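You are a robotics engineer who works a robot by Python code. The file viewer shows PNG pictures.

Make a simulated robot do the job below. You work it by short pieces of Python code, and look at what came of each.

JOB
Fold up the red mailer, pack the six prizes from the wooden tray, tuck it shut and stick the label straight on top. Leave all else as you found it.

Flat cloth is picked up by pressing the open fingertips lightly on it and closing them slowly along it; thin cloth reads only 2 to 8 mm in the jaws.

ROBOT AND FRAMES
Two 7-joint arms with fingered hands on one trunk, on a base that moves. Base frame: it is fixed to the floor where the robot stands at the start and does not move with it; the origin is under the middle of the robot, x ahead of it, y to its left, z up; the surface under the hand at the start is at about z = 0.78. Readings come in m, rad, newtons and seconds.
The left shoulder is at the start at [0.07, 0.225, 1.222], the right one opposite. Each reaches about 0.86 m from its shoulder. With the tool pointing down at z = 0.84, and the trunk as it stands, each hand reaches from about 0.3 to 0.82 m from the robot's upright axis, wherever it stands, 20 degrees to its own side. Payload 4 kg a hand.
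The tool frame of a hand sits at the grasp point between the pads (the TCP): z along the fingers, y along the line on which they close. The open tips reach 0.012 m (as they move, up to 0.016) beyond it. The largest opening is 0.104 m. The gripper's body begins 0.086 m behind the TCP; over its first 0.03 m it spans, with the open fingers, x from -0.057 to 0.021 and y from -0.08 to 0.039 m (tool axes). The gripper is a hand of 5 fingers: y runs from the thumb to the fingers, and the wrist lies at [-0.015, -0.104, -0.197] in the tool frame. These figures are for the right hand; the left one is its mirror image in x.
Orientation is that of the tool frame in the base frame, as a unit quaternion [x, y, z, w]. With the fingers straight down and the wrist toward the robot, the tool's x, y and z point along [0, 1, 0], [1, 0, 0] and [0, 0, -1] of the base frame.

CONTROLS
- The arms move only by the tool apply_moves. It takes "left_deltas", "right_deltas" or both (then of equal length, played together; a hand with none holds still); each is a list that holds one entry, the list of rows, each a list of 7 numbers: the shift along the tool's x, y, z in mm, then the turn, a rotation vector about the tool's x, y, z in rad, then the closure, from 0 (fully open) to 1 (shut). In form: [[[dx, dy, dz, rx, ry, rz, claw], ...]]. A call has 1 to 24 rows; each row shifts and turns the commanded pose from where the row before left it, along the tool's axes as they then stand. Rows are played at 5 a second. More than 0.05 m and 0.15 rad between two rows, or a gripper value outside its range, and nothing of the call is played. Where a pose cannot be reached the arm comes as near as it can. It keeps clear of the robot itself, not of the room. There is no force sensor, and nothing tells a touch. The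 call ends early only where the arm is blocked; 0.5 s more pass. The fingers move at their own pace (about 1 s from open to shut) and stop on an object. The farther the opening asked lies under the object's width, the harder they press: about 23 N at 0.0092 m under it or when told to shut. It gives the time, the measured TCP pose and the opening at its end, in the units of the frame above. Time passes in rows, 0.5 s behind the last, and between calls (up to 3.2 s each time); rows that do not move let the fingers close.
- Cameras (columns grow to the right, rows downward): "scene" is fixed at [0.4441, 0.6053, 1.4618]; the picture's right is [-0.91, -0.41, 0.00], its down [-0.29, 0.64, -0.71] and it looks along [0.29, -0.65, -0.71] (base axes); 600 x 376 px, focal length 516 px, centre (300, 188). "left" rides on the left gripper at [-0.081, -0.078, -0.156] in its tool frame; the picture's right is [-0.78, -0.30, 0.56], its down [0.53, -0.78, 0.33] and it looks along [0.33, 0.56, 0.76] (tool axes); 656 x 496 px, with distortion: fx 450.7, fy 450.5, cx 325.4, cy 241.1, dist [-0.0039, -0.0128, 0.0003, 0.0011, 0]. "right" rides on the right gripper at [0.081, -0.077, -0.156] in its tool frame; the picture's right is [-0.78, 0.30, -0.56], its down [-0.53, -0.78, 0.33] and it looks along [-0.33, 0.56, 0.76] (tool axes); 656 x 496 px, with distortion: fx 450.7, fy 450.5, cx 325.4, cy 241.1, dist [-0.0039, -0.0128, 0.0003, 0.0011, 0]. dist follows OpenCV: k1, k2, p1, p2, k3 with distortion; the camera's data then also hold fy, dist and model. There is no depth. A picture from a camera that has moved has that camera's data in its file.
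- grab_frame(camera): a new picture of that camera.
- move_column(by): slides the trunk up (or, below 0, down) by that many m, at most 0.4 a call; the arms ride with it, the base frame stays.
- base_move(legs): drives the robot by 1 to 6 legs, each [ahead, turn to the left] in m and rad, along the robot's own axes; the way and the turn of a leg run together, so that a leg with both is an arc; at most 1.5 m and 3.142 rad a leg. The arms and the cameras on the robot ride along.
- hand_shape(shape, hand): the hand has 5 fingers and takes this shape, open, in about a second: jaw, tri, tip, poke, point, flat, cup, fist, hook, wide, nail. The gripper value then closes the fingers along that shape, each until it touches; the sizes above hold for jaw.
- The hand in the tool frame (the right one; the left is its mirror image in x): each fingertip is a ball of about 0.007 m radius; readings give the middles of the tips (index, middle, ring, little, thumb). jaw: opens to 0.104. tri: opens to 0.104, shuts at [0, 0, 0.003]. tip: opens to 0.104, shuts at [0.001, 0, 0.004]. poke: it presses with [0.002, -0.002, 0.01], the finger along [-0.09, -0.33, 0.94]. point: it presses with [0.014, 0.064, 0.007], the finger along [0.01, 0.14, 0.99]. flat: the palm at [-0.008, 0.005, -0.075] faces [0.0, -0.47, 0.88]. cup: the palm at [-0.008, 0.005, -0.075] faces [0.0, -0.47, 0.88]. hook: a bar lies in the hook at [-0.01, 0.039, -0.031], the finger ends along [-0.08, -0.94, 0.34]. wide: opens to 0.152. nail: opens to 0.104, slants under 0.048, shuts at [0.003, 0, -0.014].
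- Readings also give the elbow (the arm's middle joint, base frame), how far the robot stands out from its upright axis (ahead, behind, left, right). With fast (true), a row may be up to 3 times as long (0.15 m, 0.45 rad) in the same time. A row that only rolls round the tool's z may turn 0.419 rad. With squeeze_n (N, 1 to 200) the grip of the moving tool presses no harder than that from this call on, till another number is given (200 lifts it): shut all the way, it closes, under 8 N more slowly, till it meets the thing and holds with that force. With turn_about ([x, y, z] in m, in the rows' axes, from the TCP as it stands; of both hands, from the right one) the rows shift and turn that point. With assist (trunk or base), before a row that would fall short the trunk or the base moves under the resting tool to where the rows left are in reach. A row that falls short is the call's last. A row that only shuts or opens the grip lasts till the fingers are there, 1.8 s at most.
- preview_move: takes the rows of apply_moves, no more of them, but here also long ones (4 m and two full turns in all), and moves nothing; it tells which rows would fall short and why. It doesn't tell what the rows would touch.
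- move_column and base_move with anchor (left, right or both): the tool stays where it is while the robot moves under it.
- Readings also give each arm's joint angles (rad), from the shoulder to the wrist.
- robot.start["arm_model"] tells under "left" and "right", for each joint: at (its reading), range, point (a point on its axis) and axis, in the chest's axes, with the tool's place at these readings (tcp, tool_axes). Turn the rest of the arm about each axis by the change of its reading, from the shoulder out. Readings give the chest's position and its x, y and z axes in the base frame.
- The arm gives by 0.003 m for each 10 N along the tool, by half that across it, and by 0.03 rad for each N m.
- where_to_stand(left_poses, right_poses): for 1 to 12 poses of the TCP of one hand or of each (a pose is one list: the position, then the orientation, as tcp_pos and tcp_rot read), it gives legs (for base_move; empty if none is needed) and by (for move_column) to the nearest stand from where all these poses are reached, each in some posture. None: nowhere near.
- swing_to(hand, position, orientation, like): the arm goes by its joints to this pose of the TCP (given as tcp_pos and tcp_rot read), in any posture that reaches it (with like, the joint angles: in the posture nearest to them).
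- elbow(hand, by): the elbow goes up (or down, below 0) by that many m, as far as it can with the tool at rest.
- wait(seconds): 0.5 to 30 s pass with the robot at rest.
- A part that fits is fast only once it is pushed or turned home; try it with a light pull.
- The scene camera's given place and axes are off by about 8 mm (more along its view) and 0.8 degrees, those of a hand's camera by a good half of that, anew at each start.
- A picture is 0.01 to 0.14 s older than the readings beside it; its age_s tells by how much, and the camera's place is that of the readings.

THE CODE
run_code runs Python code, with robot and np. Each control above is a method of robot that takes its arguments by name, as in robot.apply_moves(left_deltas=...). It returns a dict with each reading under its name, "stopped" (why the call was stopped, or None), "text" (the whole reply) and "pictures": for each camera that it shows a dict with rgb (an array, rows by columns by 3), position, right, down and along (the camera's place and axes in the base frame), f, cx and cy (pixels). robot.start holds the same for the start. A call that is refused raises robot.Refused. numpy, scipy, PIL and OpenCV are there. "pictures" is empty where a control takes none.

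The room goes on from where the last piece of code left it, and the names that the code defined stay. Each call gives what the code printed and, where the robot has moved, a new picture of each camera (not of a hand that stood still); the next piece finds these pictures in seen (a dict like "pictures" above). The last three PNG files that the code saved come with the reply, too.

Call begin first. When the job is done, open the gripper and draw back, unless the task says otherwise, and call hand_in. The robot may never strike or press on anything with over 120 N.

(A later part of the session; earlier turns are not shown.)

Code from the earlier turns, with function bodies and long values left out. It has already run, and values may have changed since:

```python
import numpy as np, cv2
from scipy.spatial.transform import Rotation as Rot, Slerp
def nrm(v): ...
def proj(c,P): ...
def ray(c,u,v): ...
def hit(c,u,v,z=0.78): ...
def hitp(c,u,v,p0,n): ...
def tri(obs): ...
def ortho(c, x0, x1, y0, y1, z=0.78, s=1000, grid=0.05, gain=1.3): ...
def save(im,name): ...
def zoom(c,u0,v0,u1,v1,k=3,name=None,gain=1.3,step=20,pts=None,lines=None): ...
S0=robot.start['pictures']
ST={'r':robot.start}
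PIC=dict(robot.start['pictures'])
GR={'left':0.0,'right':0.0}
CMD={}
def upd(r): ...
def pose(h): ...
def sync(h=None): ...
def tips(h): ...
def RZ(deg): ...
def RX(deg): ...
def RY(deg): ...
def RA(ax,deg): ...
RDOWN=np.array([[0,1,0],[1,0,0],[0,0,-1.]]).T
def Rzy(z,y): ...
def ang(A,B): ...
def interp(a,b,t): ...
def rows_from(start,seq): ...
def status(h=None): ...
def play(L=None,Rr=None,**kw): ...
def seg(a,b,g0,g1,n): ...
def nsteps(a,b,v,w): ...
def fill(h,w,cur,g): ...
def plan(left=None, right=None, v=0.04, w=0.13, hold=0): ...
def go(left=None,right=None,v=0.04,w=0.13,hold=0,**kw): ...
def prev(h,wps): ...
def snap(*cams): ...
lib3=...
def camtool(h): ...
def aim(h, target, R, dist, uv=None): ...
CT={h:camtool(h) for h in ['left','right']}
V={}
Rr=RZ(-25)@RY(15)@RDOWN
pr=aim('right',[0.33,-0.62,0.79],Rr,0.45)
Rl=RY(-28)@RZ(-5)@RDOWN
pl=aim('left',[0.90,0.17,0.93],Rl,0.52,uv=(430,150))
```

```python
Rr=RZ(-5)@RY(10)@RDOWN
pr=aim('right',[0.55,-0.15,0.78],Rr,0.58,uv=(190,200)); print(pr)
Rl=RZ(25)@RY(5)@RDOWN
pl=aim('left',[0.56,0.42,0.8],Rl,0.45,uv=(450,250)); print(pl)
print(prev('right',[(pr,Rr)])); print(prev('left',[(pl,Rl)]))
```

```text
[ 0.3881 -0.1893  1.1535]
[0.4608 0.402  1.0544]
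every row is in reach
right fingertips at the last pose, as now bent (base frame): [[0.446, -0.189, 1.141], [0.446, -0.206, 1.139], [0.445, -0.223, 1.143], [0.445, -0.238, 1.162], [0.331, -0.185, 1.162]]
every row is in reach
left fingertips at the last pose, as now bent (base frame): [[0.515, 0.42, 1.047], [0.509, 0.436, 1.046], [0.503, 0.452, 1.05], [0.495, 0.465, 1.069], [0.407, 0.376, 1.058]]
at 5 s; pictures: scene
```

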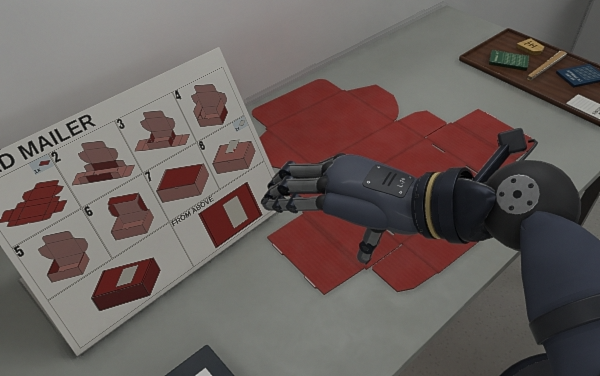

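```python
r=go(left=[(pl,Rl)],right=[([0.40,-0.45,1.1],RDOWN),(pr,Rr)]); status(); snap()
V['c_l']=PIC['left'];V['c_r']=PIC['right'];V['c_s']=PIC['scene']
print(ST['r']['robot x, y, heading'])
```

```text
left p=[0.4602 0.4028 1.054 ] gap=0.1038 q=[ 0.71  1.4  -0.5   2.13  1.08 -1.54  1.04] err(mm)=[-0.6  0.8 -0.4] ang=0.007
right p=[ 0.3898 -0.1891  1.1539] gap=0.1037 q=[-0.64  2.19  1.11  2.33  1.7  -1.38  1.38] err(mm)=[1.7 0.2 0.4] ang=0.004
[0.0032, -0.0002, -0.003]
at 9 s; pictures: scene, right, left
```

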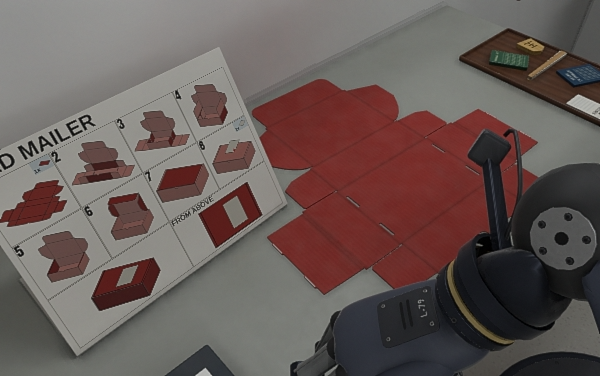

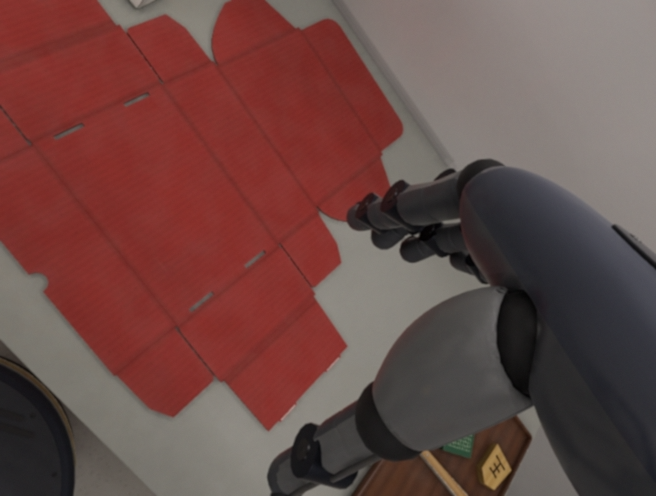

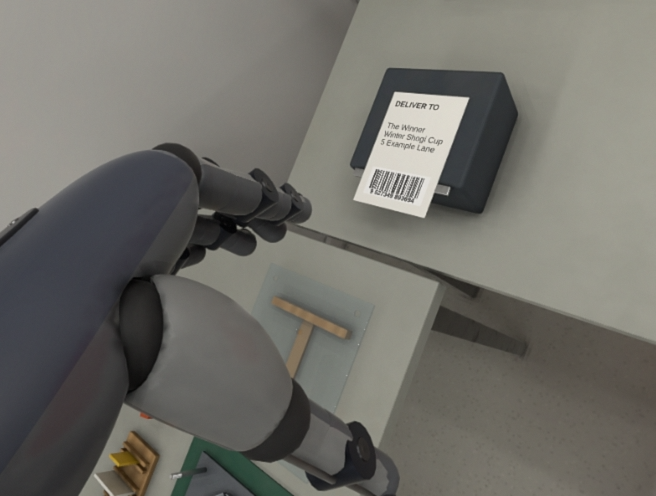

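```python
c=V['c_l']
for uv in [(440,283),(365,445),(290,226),(655,343),(350,30)]: print(uv,hit(c,*uv))
save(ortho(V['c_r'],0.25,1.0,-0.5,0.25,s=1600),'o1.png')
save(ortho(V['c_l'],0.1,0.9,0.1,0.9,s=1000),'o2.png')
```

```text
(440, 283) [0.535 0.44  0.78 ]
(365, 445) [0.3789 0.5249 0.78  ]
(290, 226) [0.6274 0.6303 0.78  ]
(655, 343) [0.4715 0.2731 0.78  ]
(350, 30) [0.896  0.5445 0.78  ]
at 9 s; pictures: o1.png, o2.png
```

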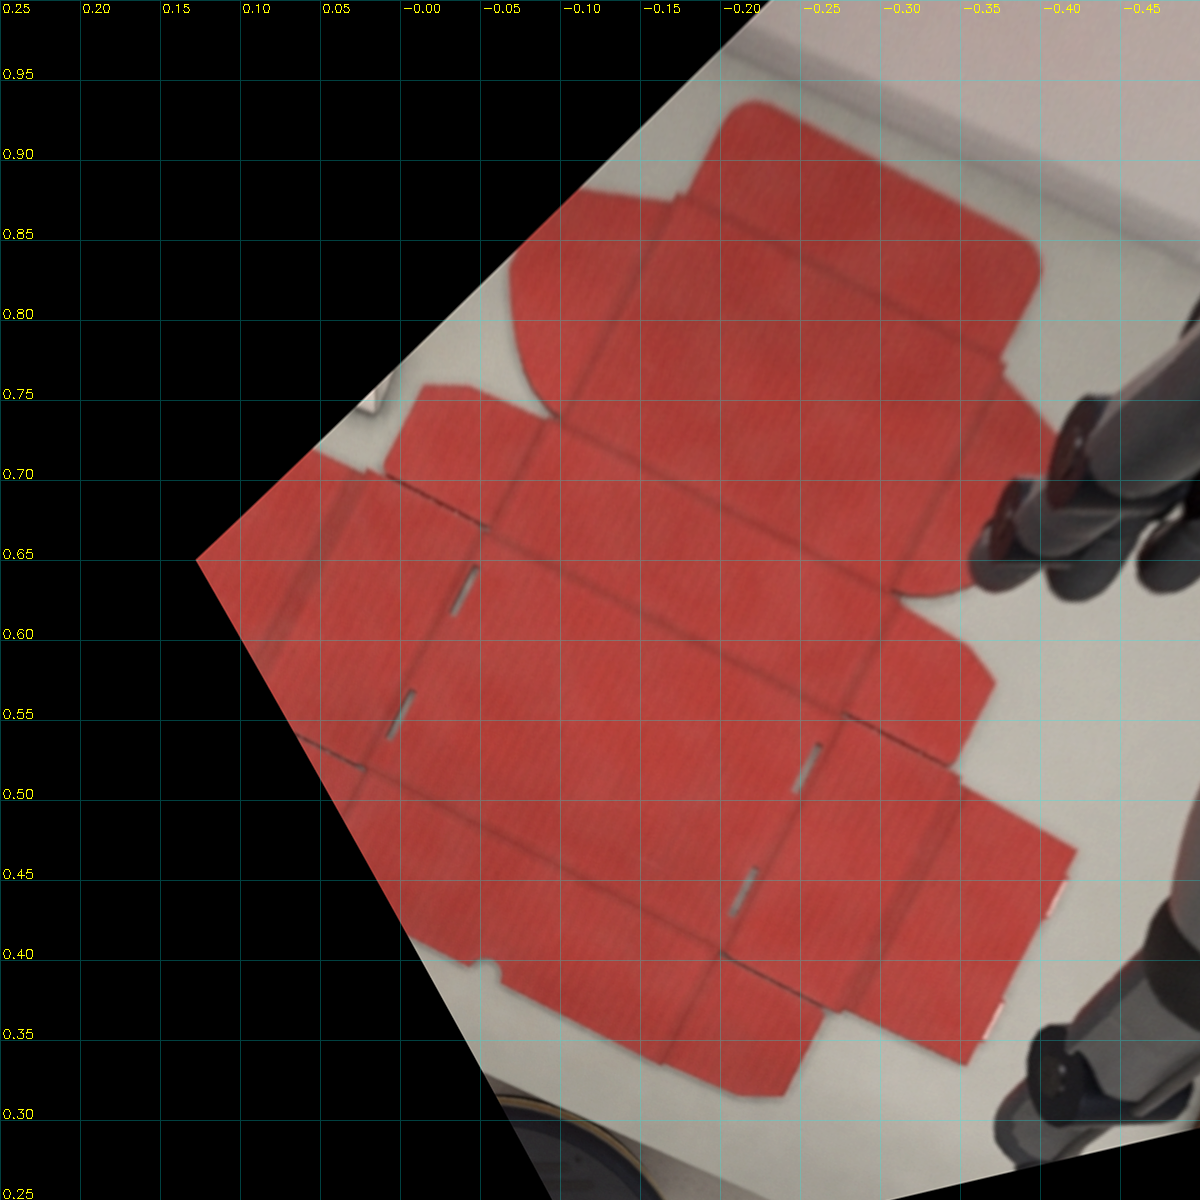

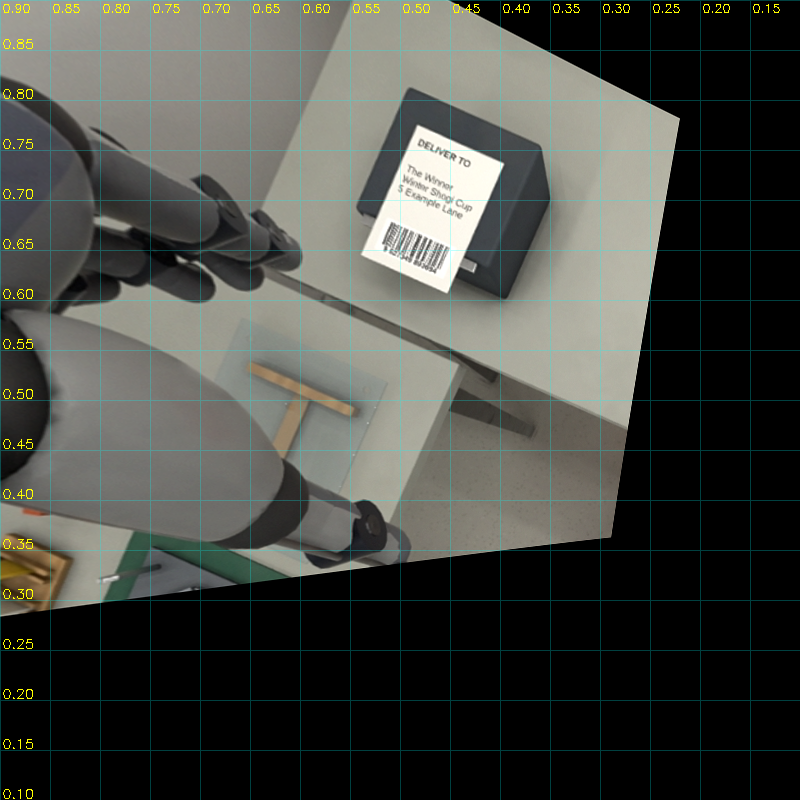

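```python
go(left=[([0.45,0.28,1.08],RDOWN)],right=[([0.45,-0.28,1.08],RDOWN)]); status()
a=np.radians
r=upd(robot.base_move(legs=[[0,a(-53.7)],[-0.085,0],[0,a(60)],[0.085,0],[0,a(-30)]]))
print(r['text'])
```

```text
left p=[0.4503 0.2798 1.0799] gap=0.1038 q=[ 0.86  1.16 -0.53  2.33  1.08 -1.64  0.89] err(mm)=[ 0.3 -0.2 -0.1] ang=0.005
right p=[ 0.4497 -0.2805  1.0796] gap=0.1037 q=[-0.78  1.85  0.91  2.33  1.23 -1.18  1.09] err(mm)=[-0.3 -0.5 -0.4] ang=0.006
clock: 19.2
left_tcp_pos: [0.5607, 0.1481, 1.0816]
left_tcp_rot: [0.839, 0.544, 0.002, -0.001]
left_finger_gap: 0.1038
left_shape: jaw
left_fingertips: [[-0.0057, 0.0584, 0.0026], [0.0109, 0.0592, 0.0042], [0.0275, 0.0602, 0.0001], [0.0432, 0.0575, -0.0191], [-0.0002, -0.0591, 0.0016]]
left_joint angles: [0.862, 1.161, -0.534, 2.332, 1.079, -1.648, 0.895]
left_elbow: [0.4219, 0.4778, 1.1416]
right_tcp_pos: [0.3319, -0.3618, 1.0786]
right_tcp_rot: [0.84, 0.543, -0.002, -0.001]
right_finger_gap: 0.1037
right_shape: jaw
right_fingertips: [[0.006, 0.0581, 0.0031], [-0.011, 0.0587, 0.004], [-0.0272, 0.0592, -0.0002], [-0.0423, 0.0573, -0.019], [-0.0004, -0.0585, 0.0018]]
right_joint angles: [-0.775, 1.85, 0.906, 2.327, 1.229, -1.171, 1.089]
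right_elbow: [-0.0451, -0.4723, 1.2908]
trunk travel left (down, up): [-0.717, 0.223]
robot x, y, heading: [0.0393, 0.0782, -0.428]
stands out: [0.528, 0.27, 0.602, 0.61]
chest position: [0.0352, 0.0791, 1.2214]
chest axes: [[0.9122, -0.4096, -0.0004], [0.4096, 0.9122, -0.0008], [0.0006, 0.0005, 1.0]]
at 19 s; pictures: scene, right, left
```

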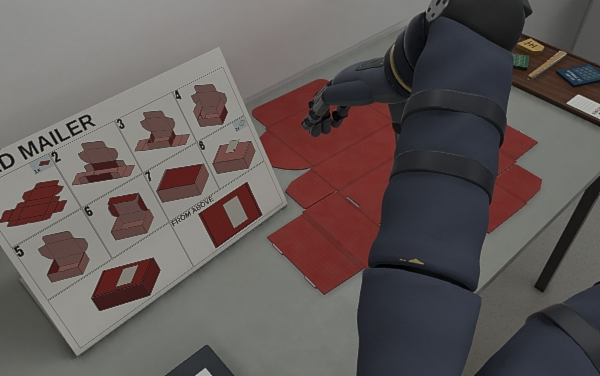

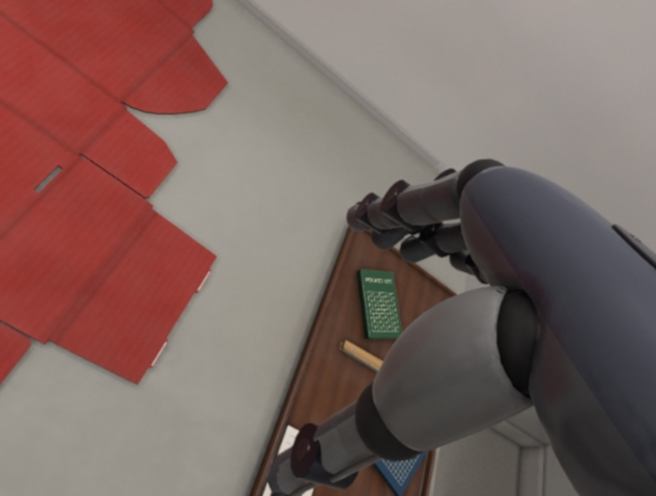

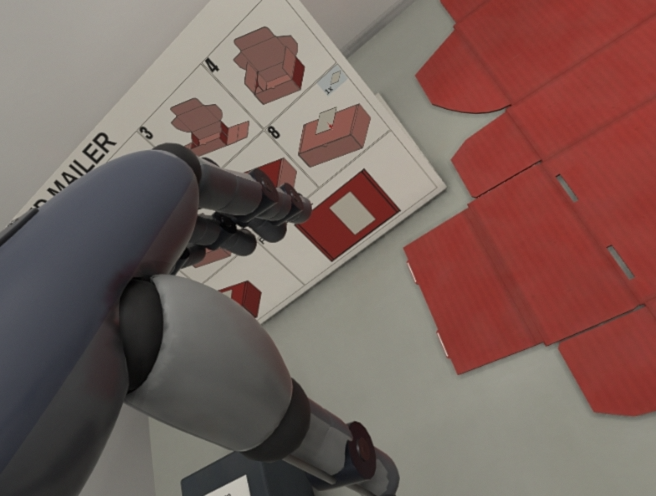

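```python
lib4 = r'''
TW=RZ(-23.7);TO=np.array([0.0352,0.0791,0])
def toT(p): return TW.T@(np.array(p,float)-TO)
def toB(p): return TW@np.array(p,float)+TO
CAL={}
def camT(c,name):
    c=dict(c);c['name']=name
    c['position']=toT(c['position'])
    for k in ('right','down','along'): c[k]=TW.T@np.array(c[k],float)
    c['raw']=(c['position'].copy(),np.stack([c['right'],c['down'],c['along']],1))
    return recal(c)
def recal(c,cal=None):
    cal=CAL if cal is None else cal
    c=dict(c);p,C=c['raw'];U,_,Vt=np.linalg.svd(C);C=U@Vt
    if c['name'] in cal:
        d=cal[c['name']];p=p+C@d[:3];C=C@Rot.from_rotvec(d[3:6]).as_matrix()
    c['position']=p;c['right'],c['down'],c['along']=C.T
    return c
def upd(r):
    ST['r']={**ST['r'],**r}
    for k,v in r.get('pictures',{}).items(): PIC[k]=camT(v,k)
    if r.get('stopped'): print('STOPPED:',r['stopped'])
    return r
def pose(h):
    r=ST['r'];return toT(r[h+'_tcp_pos']),TW.T@Rot.from_quat(r[h+'_tcp_rot']).as_matrix()
def swing(h,p,R,like=None):
    kw={} if like is None else {'like':[float(x) for x in like]}
    r=upd(robot.swing_to(hand=h,position=[float(x) for x in toB(p)],orientation=[float(x) for x in Rot.from_matrix(TW@R).as_quat()],**kw));sync(h);return r
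def shape(h,s):
    r=upd(robot.hand_shape(shape=s,hand=h));GR[h]=0.0;return r
'''
open('lib4.py','w').write(lib4); exec(lib4)
V={k:camT(c,{'l':'left','r':'right','s':'scene'}[k[-1]]) for k,c in V.items()}
for k,c in S0.items(): V['0_'+k[0]]=camT(c,k)
sync(); status(); snap()
V['d_l']=PIC['left'];V['d_r']=PIC['right']
save(ortho(V['c_r'],0.25,0.95,-0.4,0.4,s=1500),'o1.png')
print(toT(ST['r']['chest position']))
```

```text
left p=[0.4534 0.2744 1.0816] gap=0.1038 q=[ 0.86  1.16 -0.53  2.33  1.08 -1.65  0.9 ] err(mm)=[0. 0. 0.] ang=0.000
right p=[ 0.4489 -0.2845  1.0786] gap=0.1037 q=[-0.78  1.85  0.91  2.33  1.23 -1.17  1.09] err(mm)=[0. 0. 0.] ang=0.000
[0.     0.     1.2214]
at 19 s; pictures: o1.png
```

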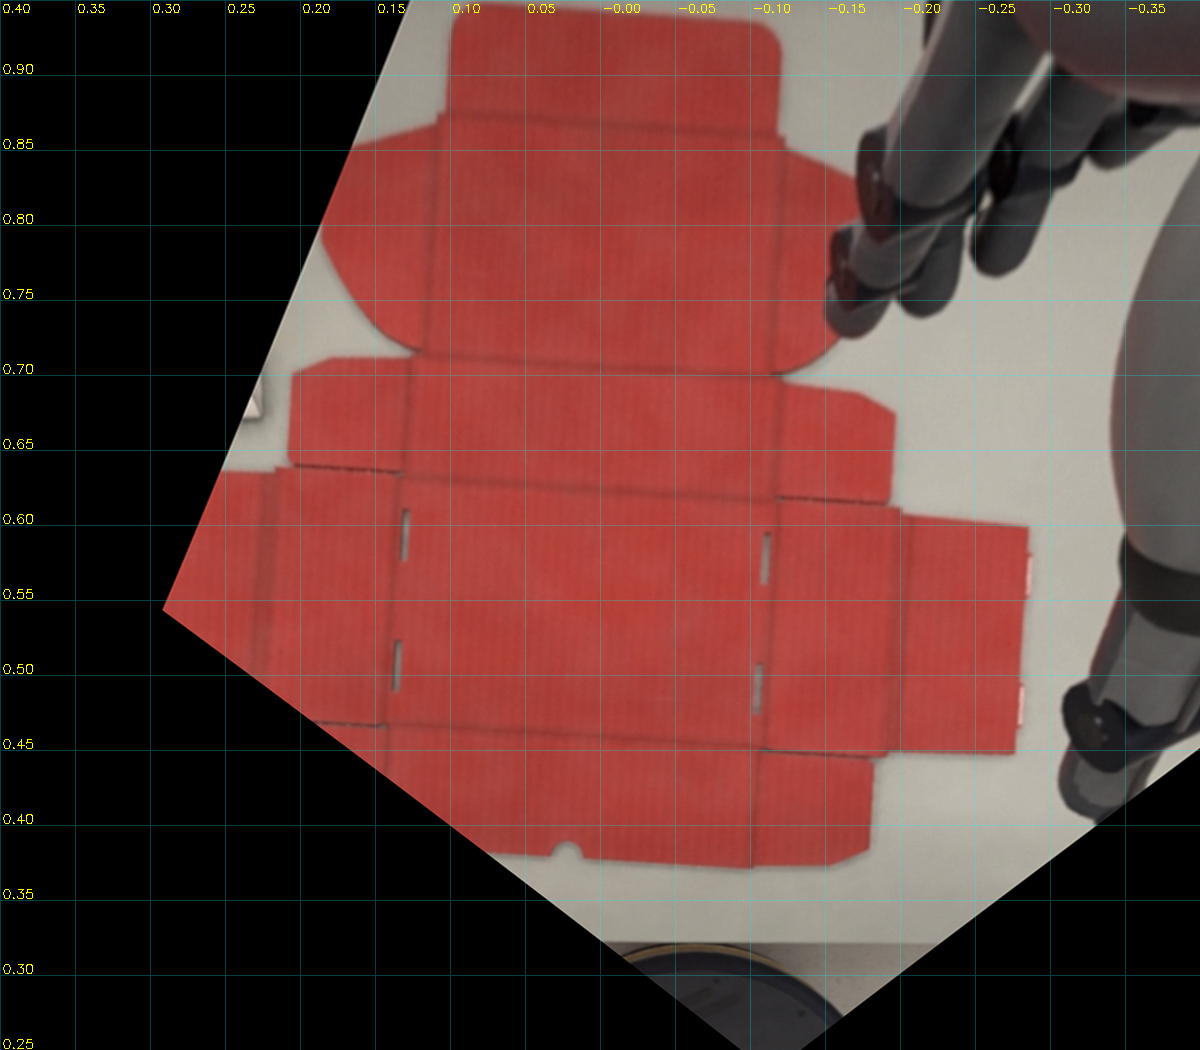

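```python
def mir(R):
    M=np.diag([1,-1,1.]);return M@R@np.diag([-1,1,1.])
def mp(p): return np.array(p,float)*[1,-1,1]
sets=[(RZ(20)@RDOWN,[0.54,-0.12,0.78],0.33),(RZ(60)@RDOWN,[0.54,-0.12,0.78],0.36),(RZ(50)@RY(-25)@RDOWN,[0.56,-0.12,0.78],0.36),(RZ(-10)@RX(20)@RDOWN,[0.58,-0.10,0.78],0.36)]
for i,(R,t,d) in enumerate(sets):
    pr=aim('right',t,R,d,uv=(190,200));pl=aim('left',mp(t)+[0,0.04,0],mir(R),d,uv=(466,200))
    print(i,pr,pl,prev('right',[(pr,R)]).split('\n')[0],prev('left',[(pl,mir(R))]).split('\n')[0])
```

```text
0 [ 0.4756 -0.2124  0.9061] [0.4806 0.2546 0.9092] every row is in reach every row is in reach
1 [ 0.5411 -0.2448  0.9318] [0.5467 0.2832 0.935 ] every row is in reach every row is in reach
2 [ 0.5047 -0.2845  0.8722] [0.5093 0.3252 0.8768] every row is in reach every row is in reach
3 [ 0.4548 -0.1911  0.901 ] [0.458  0.2366 0.9026] every row is in reach every row is in reach
at 19 s; pictures: scene
```

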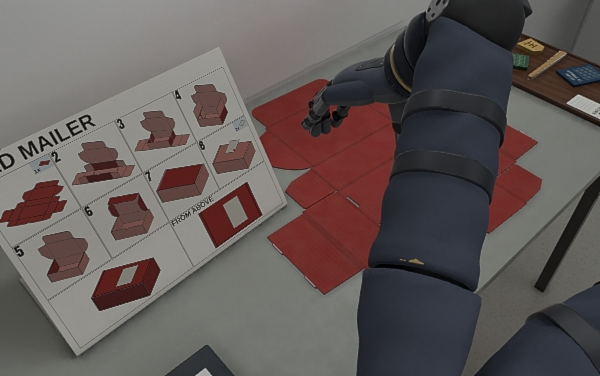

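```python
ims=[]
for i,(R,t,d) in enumerate(sets):
    pr=aim('right',t,R,d,uv=(190,200));pl=aim('left',mp(t)+[0,0.04,0],mir(R),d,uv=(466,200))
    go(left=[(pl,mir(R))],right=[(pr,R)],hold=2); status(); snap()
    V['e%d_l'%i]=PIC['left'];V['e%d_r'%i]=PIC['right'];V['e%d_s'%i]=PIC['scene']
    ims.append(np.hstack([PIC['left']['rgb'],PIC['right']['rgb']]))
save(np.vstack(ims[:3]),'m.png')
```

```text
left p=[0.481  0.2547 0.9092] gap=0.1038 q=[ 0.5   1.13 -0.71  2.13  0.84 -1.06  0.53] err(mm)=[0.3 0.1 0. ] ang=0.003
right p=[ 0.4754 -0.2121  0.9058] gap=0.1037 q=[-1.1   2.29  0.53  2.16  0.52 -0.59  1.56] err(mm)=[-0.2  0.2 -0.3] ang=0.003
left p=[0.5474 0.2817 0.9345] gap=0.1038 q=[ 0.78  0.99 -0.73  1.61  1.56 -1.19 -0.67] err(mm)=[ 0.8 -1.5 -0.5] ang=0.002
right p=[ 0.5408 -0.2442  0.9326] gap=0.1037 q=[-0.97  2.56  0.22  1.68  0.35  0.4   1.36] err(mm)=[-0.4  0.5  0.8] ang=0.006
left p=[0.5101 0.3253 0.8766] gap=0.1038 q=[ 0.1   1.14 -0.36  1.64  2.14 -0.67 -1.25] err(mm)=[ 0.8  0.  -0.2] ang=0.002
right p=[ 0.505  -0.2843  0.874 ] gap=0.1037 q=[-1.16  2.38  0.02  1.73  1.39  0.79  0.22] err(mm)=[0.3 0.2 1.8] ang=0.008
left p=[0.4628 0.2458 0.9007] gap=0.1038 q=[ 0.13  1.17 -0.47  2.22  0.64 -0.89  1.1 ] err(mm)=[ 4.8  9.2 -1.9] ang=0.123
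right p=[ 0.463  -0.2073  0.8976] gap=0.1037 q=[-1.    2.56  0.14  2.24  2.87  0.7  -0.19] err(mm)=[  8.2 -16.2  -3.4] ang=0.175
at 28 s; pictures: scene, right, left, m.png
```

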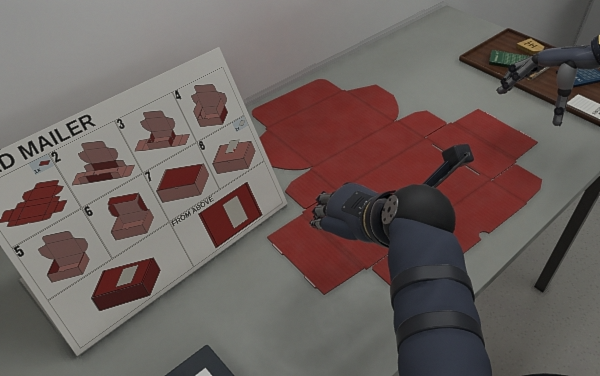

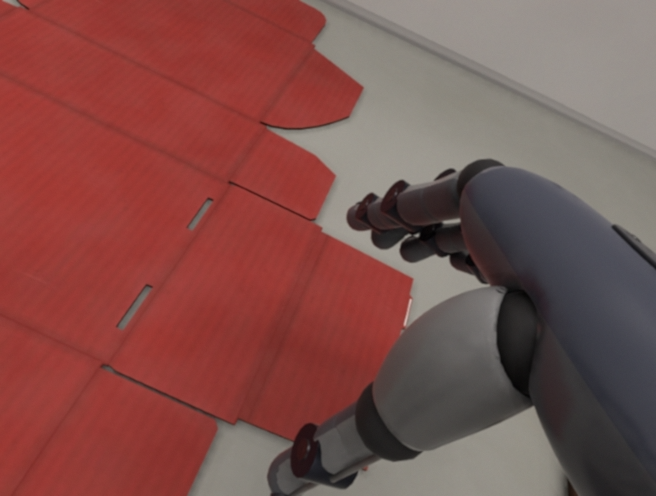

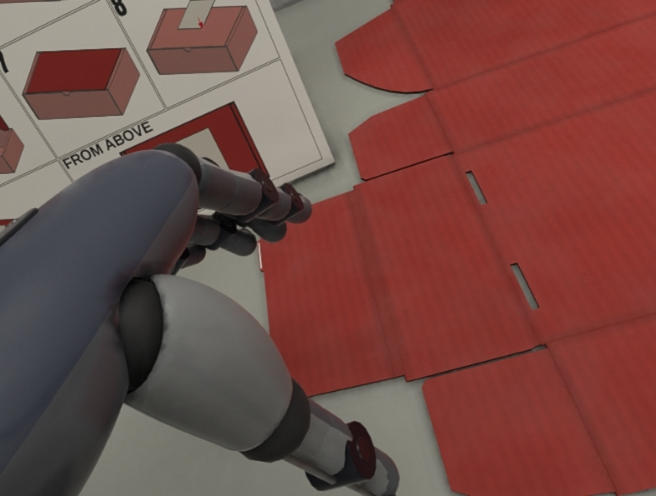

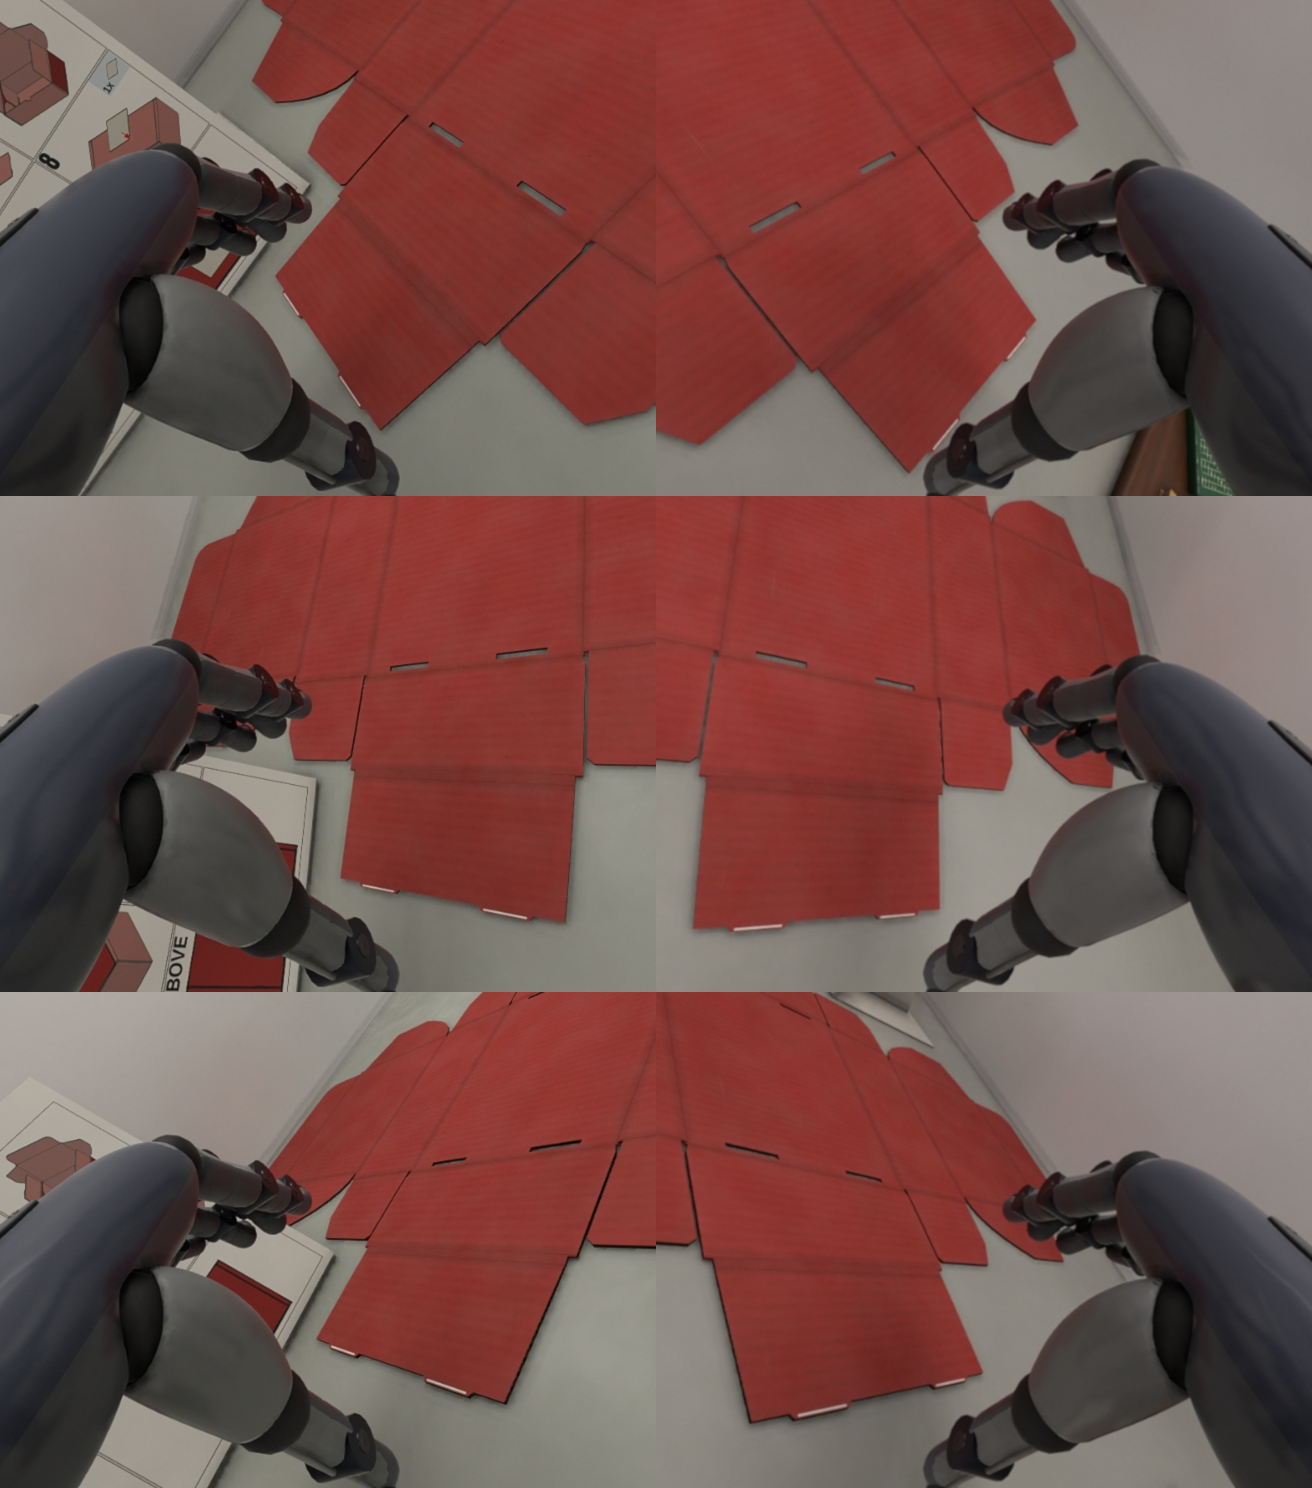

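```python
lib5 = r'''
from scipy.optimize import least_squares
AM=robot.start['arm_model']
def chest():
    r=ST['r'];return toT(r['chest position']),TW.T@np.array(r['chest axes']).T
def fk(h,q,full=False,ch=None):
    m=AM[h];R=np.eye(3);t=np.zeros(3);pts=[];axs=[]
    for i in range(7):
        a=nrm(m['axis'][i]);p=np.array(m['point'][i])
        pts.append(R@p+t);axs.append(R@a)
        d=q[i]-m['at'][i];K=np.array([[0,-a[2],a[1]],[a[2],0,-a[0]],[-a[1],a[0],0]])
        Ri=np.eye(3)+np.sin(d)*K+(1-np.cos(d))*K@K
        t=R@(p-Ri@p)+t;R=R@Ri
    cp,cR=ch or chest()
    P=cp+cR@(R@np.array(m['tcp'])+t);Q=cR@R@np.array(m['tool_axes']).T
    if full: return P,Q,cp+np.array(pts)@cR.T,np.array(axs)@cR.T
    return P,Q
def ik(h,p,R,q0,ch=None,it=60,mar=0.03):
    lim=np.array(AM[h]['range']);q=np.clip(np.array(q0,float),lim[:,0]+mar,lim[:,1]-mar);ch=ch or chest()
    for k in range(it):
        P,Q,pts,axs=fk(h,q,True,ch)
        e=np.r_[p-P,0.3*Rot.from_matrix(R@Q.T).as_rotvec()]
        if np.linalg.norm(e)<2e-4: break
        J=np.vstack([np.cross(axs,P-pts).T,0.3*axs.T])
        for _ in range(3):
            dq=J.T@np.linalg.solve(J@J.T+1e-4*np.eye(6),e)
            bad=((q<=lim[:,0]+mar+1e-6)&(dq<0))|((q>=lim[:,1]-mar-1e-6)&(dq>0))
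            if not bad.any(): break
            J[:,bad]=0
        dq*=min(1,0.4/max(abs(dq).max(),1e-9))
        q=np.clip(q+dq,lim[:,0]+mar,lim[:,1]-mar)
    return q,np.linalg.norm(e)
def qnow(h): return np.array(ST['r'][h+'_joint angles'])
def margin(h,q):
    lim=np.array(AM[h]['range']);return np.minimum(q-lim[:,0],lim[:,1]-q).min()
def iks(h,p,R,n=30,ch=None,seed=0):
    lim=np.array(AM[h]['range']);rg=np.random.default_rng(seed);out=[]
    for k in range(n):
        q0=np.array([0.3,0.7,-0.3,1.8,0.3,-1.0,0.3])+rg.normal(size=7)*[0.6,0.5,0.8,0.3,1.2,0.8,1.2]
        q,e=ik(h,np.array(p,float),R,q0,ch)
        if e<1e-3: out.append(q)
    out.sort(key=lambda q:-margin(h,q));return out
'''
open('lib5.py','w').write(lib5); exec(lib5)
print(ST['r']['text'][:400])
r=upd(robot.wait(seconds=0.5)); status()
for h in ['left','right']:
    P,Q=fk(h,qnow(h));print(P-pose(h)[0],ang(Q,pose(h)[1]))
for q in iks('right',[0.46,-0.2,0.92],RDOWN)[:10]: print(q,margin('right',q),fk('right',q,True)[2][3])
```

```text
taken
left p=[0.4628 0.2457 0.9005] gap=0.1038 q=[ 0.13  1.17 -0.47  2.22  0.64 -0.89  1.1 ] err(mm)=[ 4.7  9.1 -2.1] ang=0.123
right p=[ 0.463  -0.2073  0.8974] gap=0.1037 q=[-1.    2.56  0.14  2.24  2.87  0.7  -0.19] err(mm)=[  8.2 -16.2  -3.6] ang=0.177
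[ 0.0004  0.0009 -0.0011] 0.002178226286209754
[0.0002 0.     0.001 ] 0.0024610660012951637
[ 0.9559  1.0103 -1.2667  2.2765  0.5748 -1.3772  1.2544] 0.23677030748441208 [ 0.2268 -0.4976  1.1154]
[ 0.8766  0.9948 -1.1755  2.2765  0.5634 -1.4031  1.2133] 0.23675029242324408 [ 0.2218 -0.4949  1.1021]
[ 0.6094  0.8976 -0.8593  2.2766  0.5072 -1.5022  1.0455] 0.23669515242450867 [ 0.2022 -0.4767  1.0501]
[ 0.5861  0.8846 -0.8306  2.2766  0.5003 -1.5123  1.0273] 0.23668960938082861 [ 0.2002 -0.474   1.0448]
[ 0.7204  0.9481 -0.9928  2.2766  0.5349 -1.4581  1.1226] 0.23666788262292116 [ 0.2111 -0.4864  1.0734]
[ 0.4987  0.8261 -0.7207  2.2766  0.4694 -1.5526  0.9508] 0.23666210427132617 [ 0.1919 -0.4617  1.0233]
[ 0.464   0.7977 -0.6756  2.2766  0.4543 -1.5701  0.9156] 0.23665853600189246 [ 0.1883 -0.4554  1.0139]
[ 0.419   0.755  -0.6154  2.2766  0.4317 -1.5943  0.8647] 0.23663535025183302 [ 0.1831 -0.4457  1.0009]
[ 0.3057  0.6055 -0.4506  2.2766  0.3499 -1.6643  0.695 ] 0.23662057465097863 [ 0.1678 -0.4085  0.9629]
[ 0.3241  0.6352 -0.4791  2.2767  0.3665 -1.652   0.728 ] 0.2366176105716007 [ 0.1706 -0.4162  0.9696]
at 28 s; pictures: scene
```

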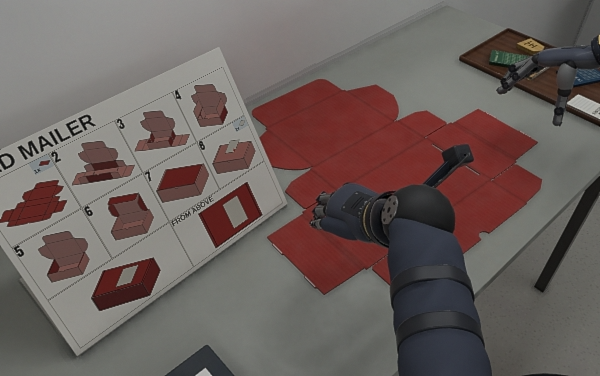

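```python
lib6 = r'''
SKIP=('clock','left_','right_','trunk travel','robot x','stands out','chest ','left joints allow','right joints allow')
def extra(r): return [l for l in r['text'].split('\n') if not l.startswith(SKIP)]
class Short(Exception): pass
def play(L=None,Rr=None,**kw):
    n=max(len(L or []),len(Rr or []));i=0;r=None
    if L and len(L)<n: L=L+[L[-1]]*(n-len(L))
    if Rr and len(Rr)<n: Rr=Rr+[Rr[-1]]*(n-len(Rr))
    while i<n:
        a={}
        for h,S in (('left',L),('right',Rr)):
            if S: a[h+'_deltas']=[rows_from(CMD[h],S[i:i+24])]
        r=upd(robot.apply_moves(**a,**kw));ST['last']=r
        for h,S in (('left',L),('right',Rr)):
            if S:
                e=S[i:i+24][-1];CMD[h]=(e[0].copy(),e[1].copy());GR[h]=e[2]
        ex=extra(r)
        if ex: print('NOTE:',ex)
        if r.get('stopped') or any('short' in l for l in ex):
            status()
            for h,S in (('left',L),('right',Rr)):
                if S: sync(h)
            raise Short()
        i+=24
    return r
'''
open('lib6.py','w').write(lib6); exec(lib6)
sync()
go(left=[([0.48,0.26,1.0],RDOWN)],right=[([0.48,-0.26,1.0],)]); status()
r=swing('right',[0.48,-0.26,1.0],RDOWN,like=[0.5,0.83,-0.6,2.2,0.6,-1.55,0.8]); print(extra(r)); status()
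```

```text
left p=[0.4799 0.2592 0.998 ] gap=0.1038 q=[ 0.64  1.04 -0.57  2.26  0.8  -1.53  0.87] err(mm)=[-0.1 -0.8 -2. ] ang=0.004
right p=[ 0.4796 -0.2614  0.9998] gap=0.1037 q=[-0.55  2.48 -0.06  2.25  2.84  0.33 -0.16] err(mm)=[-0.4 -1.4 -0.2] ang=0.000
[]
left p=[0.4798 0.2593 0.9982] gap=0.1038 q=[ 0.64  1.04 -0.57  2.26  0.8  -1.53  0.87] err(mm)=[-0.2 -0.7 -1.8] ang=0.003
right p=[ 0.4801 -0.2592  1.0009] gap=0.1037 q=[ 0.58  0.93 -0.47  2.25  0.76 -1.62  0.79] err(mm)=[0. 0. 0.] ang=0.000
at 34 s; pictures: scene, right, left
```

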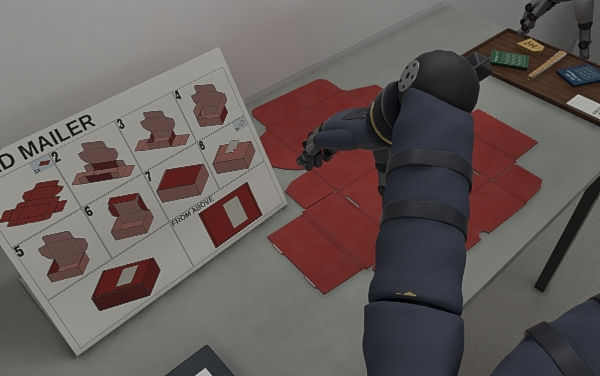

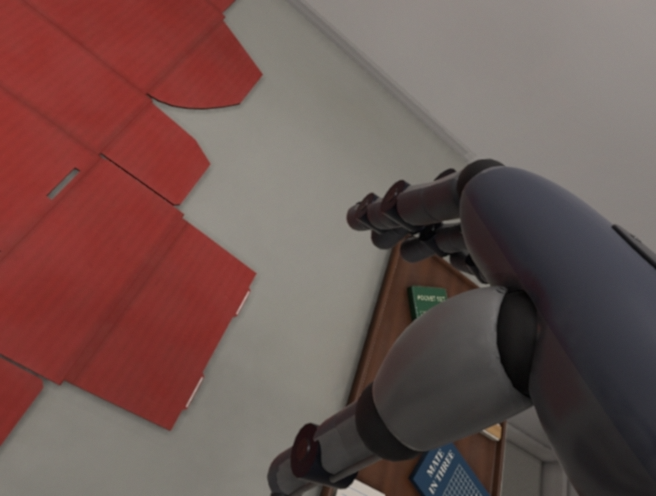

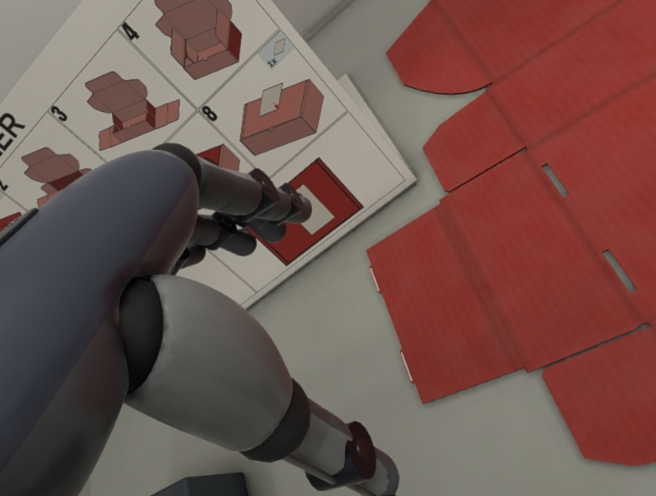

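```python
snap(); V['f_l']=PIC['left'];V['f_r']=PIC['right'];V['f_s']=PIC['scene']
save(ortho(V['e3_r'],0.35,0.95,-0.32,0.15,z=0.783,s=2200,grid=0.02),'o1.png')
save(ortho(V['e3_l'],0.35,0.95,-0.1,0.37,z=0.783,s=2200,grid=0.02),'o2.png')
zoom(V['e2_r'],0,230,340,460,4,'z1.png')
```

```text
at 34 s; pictures: o1.png, o2.png, z1.png
```

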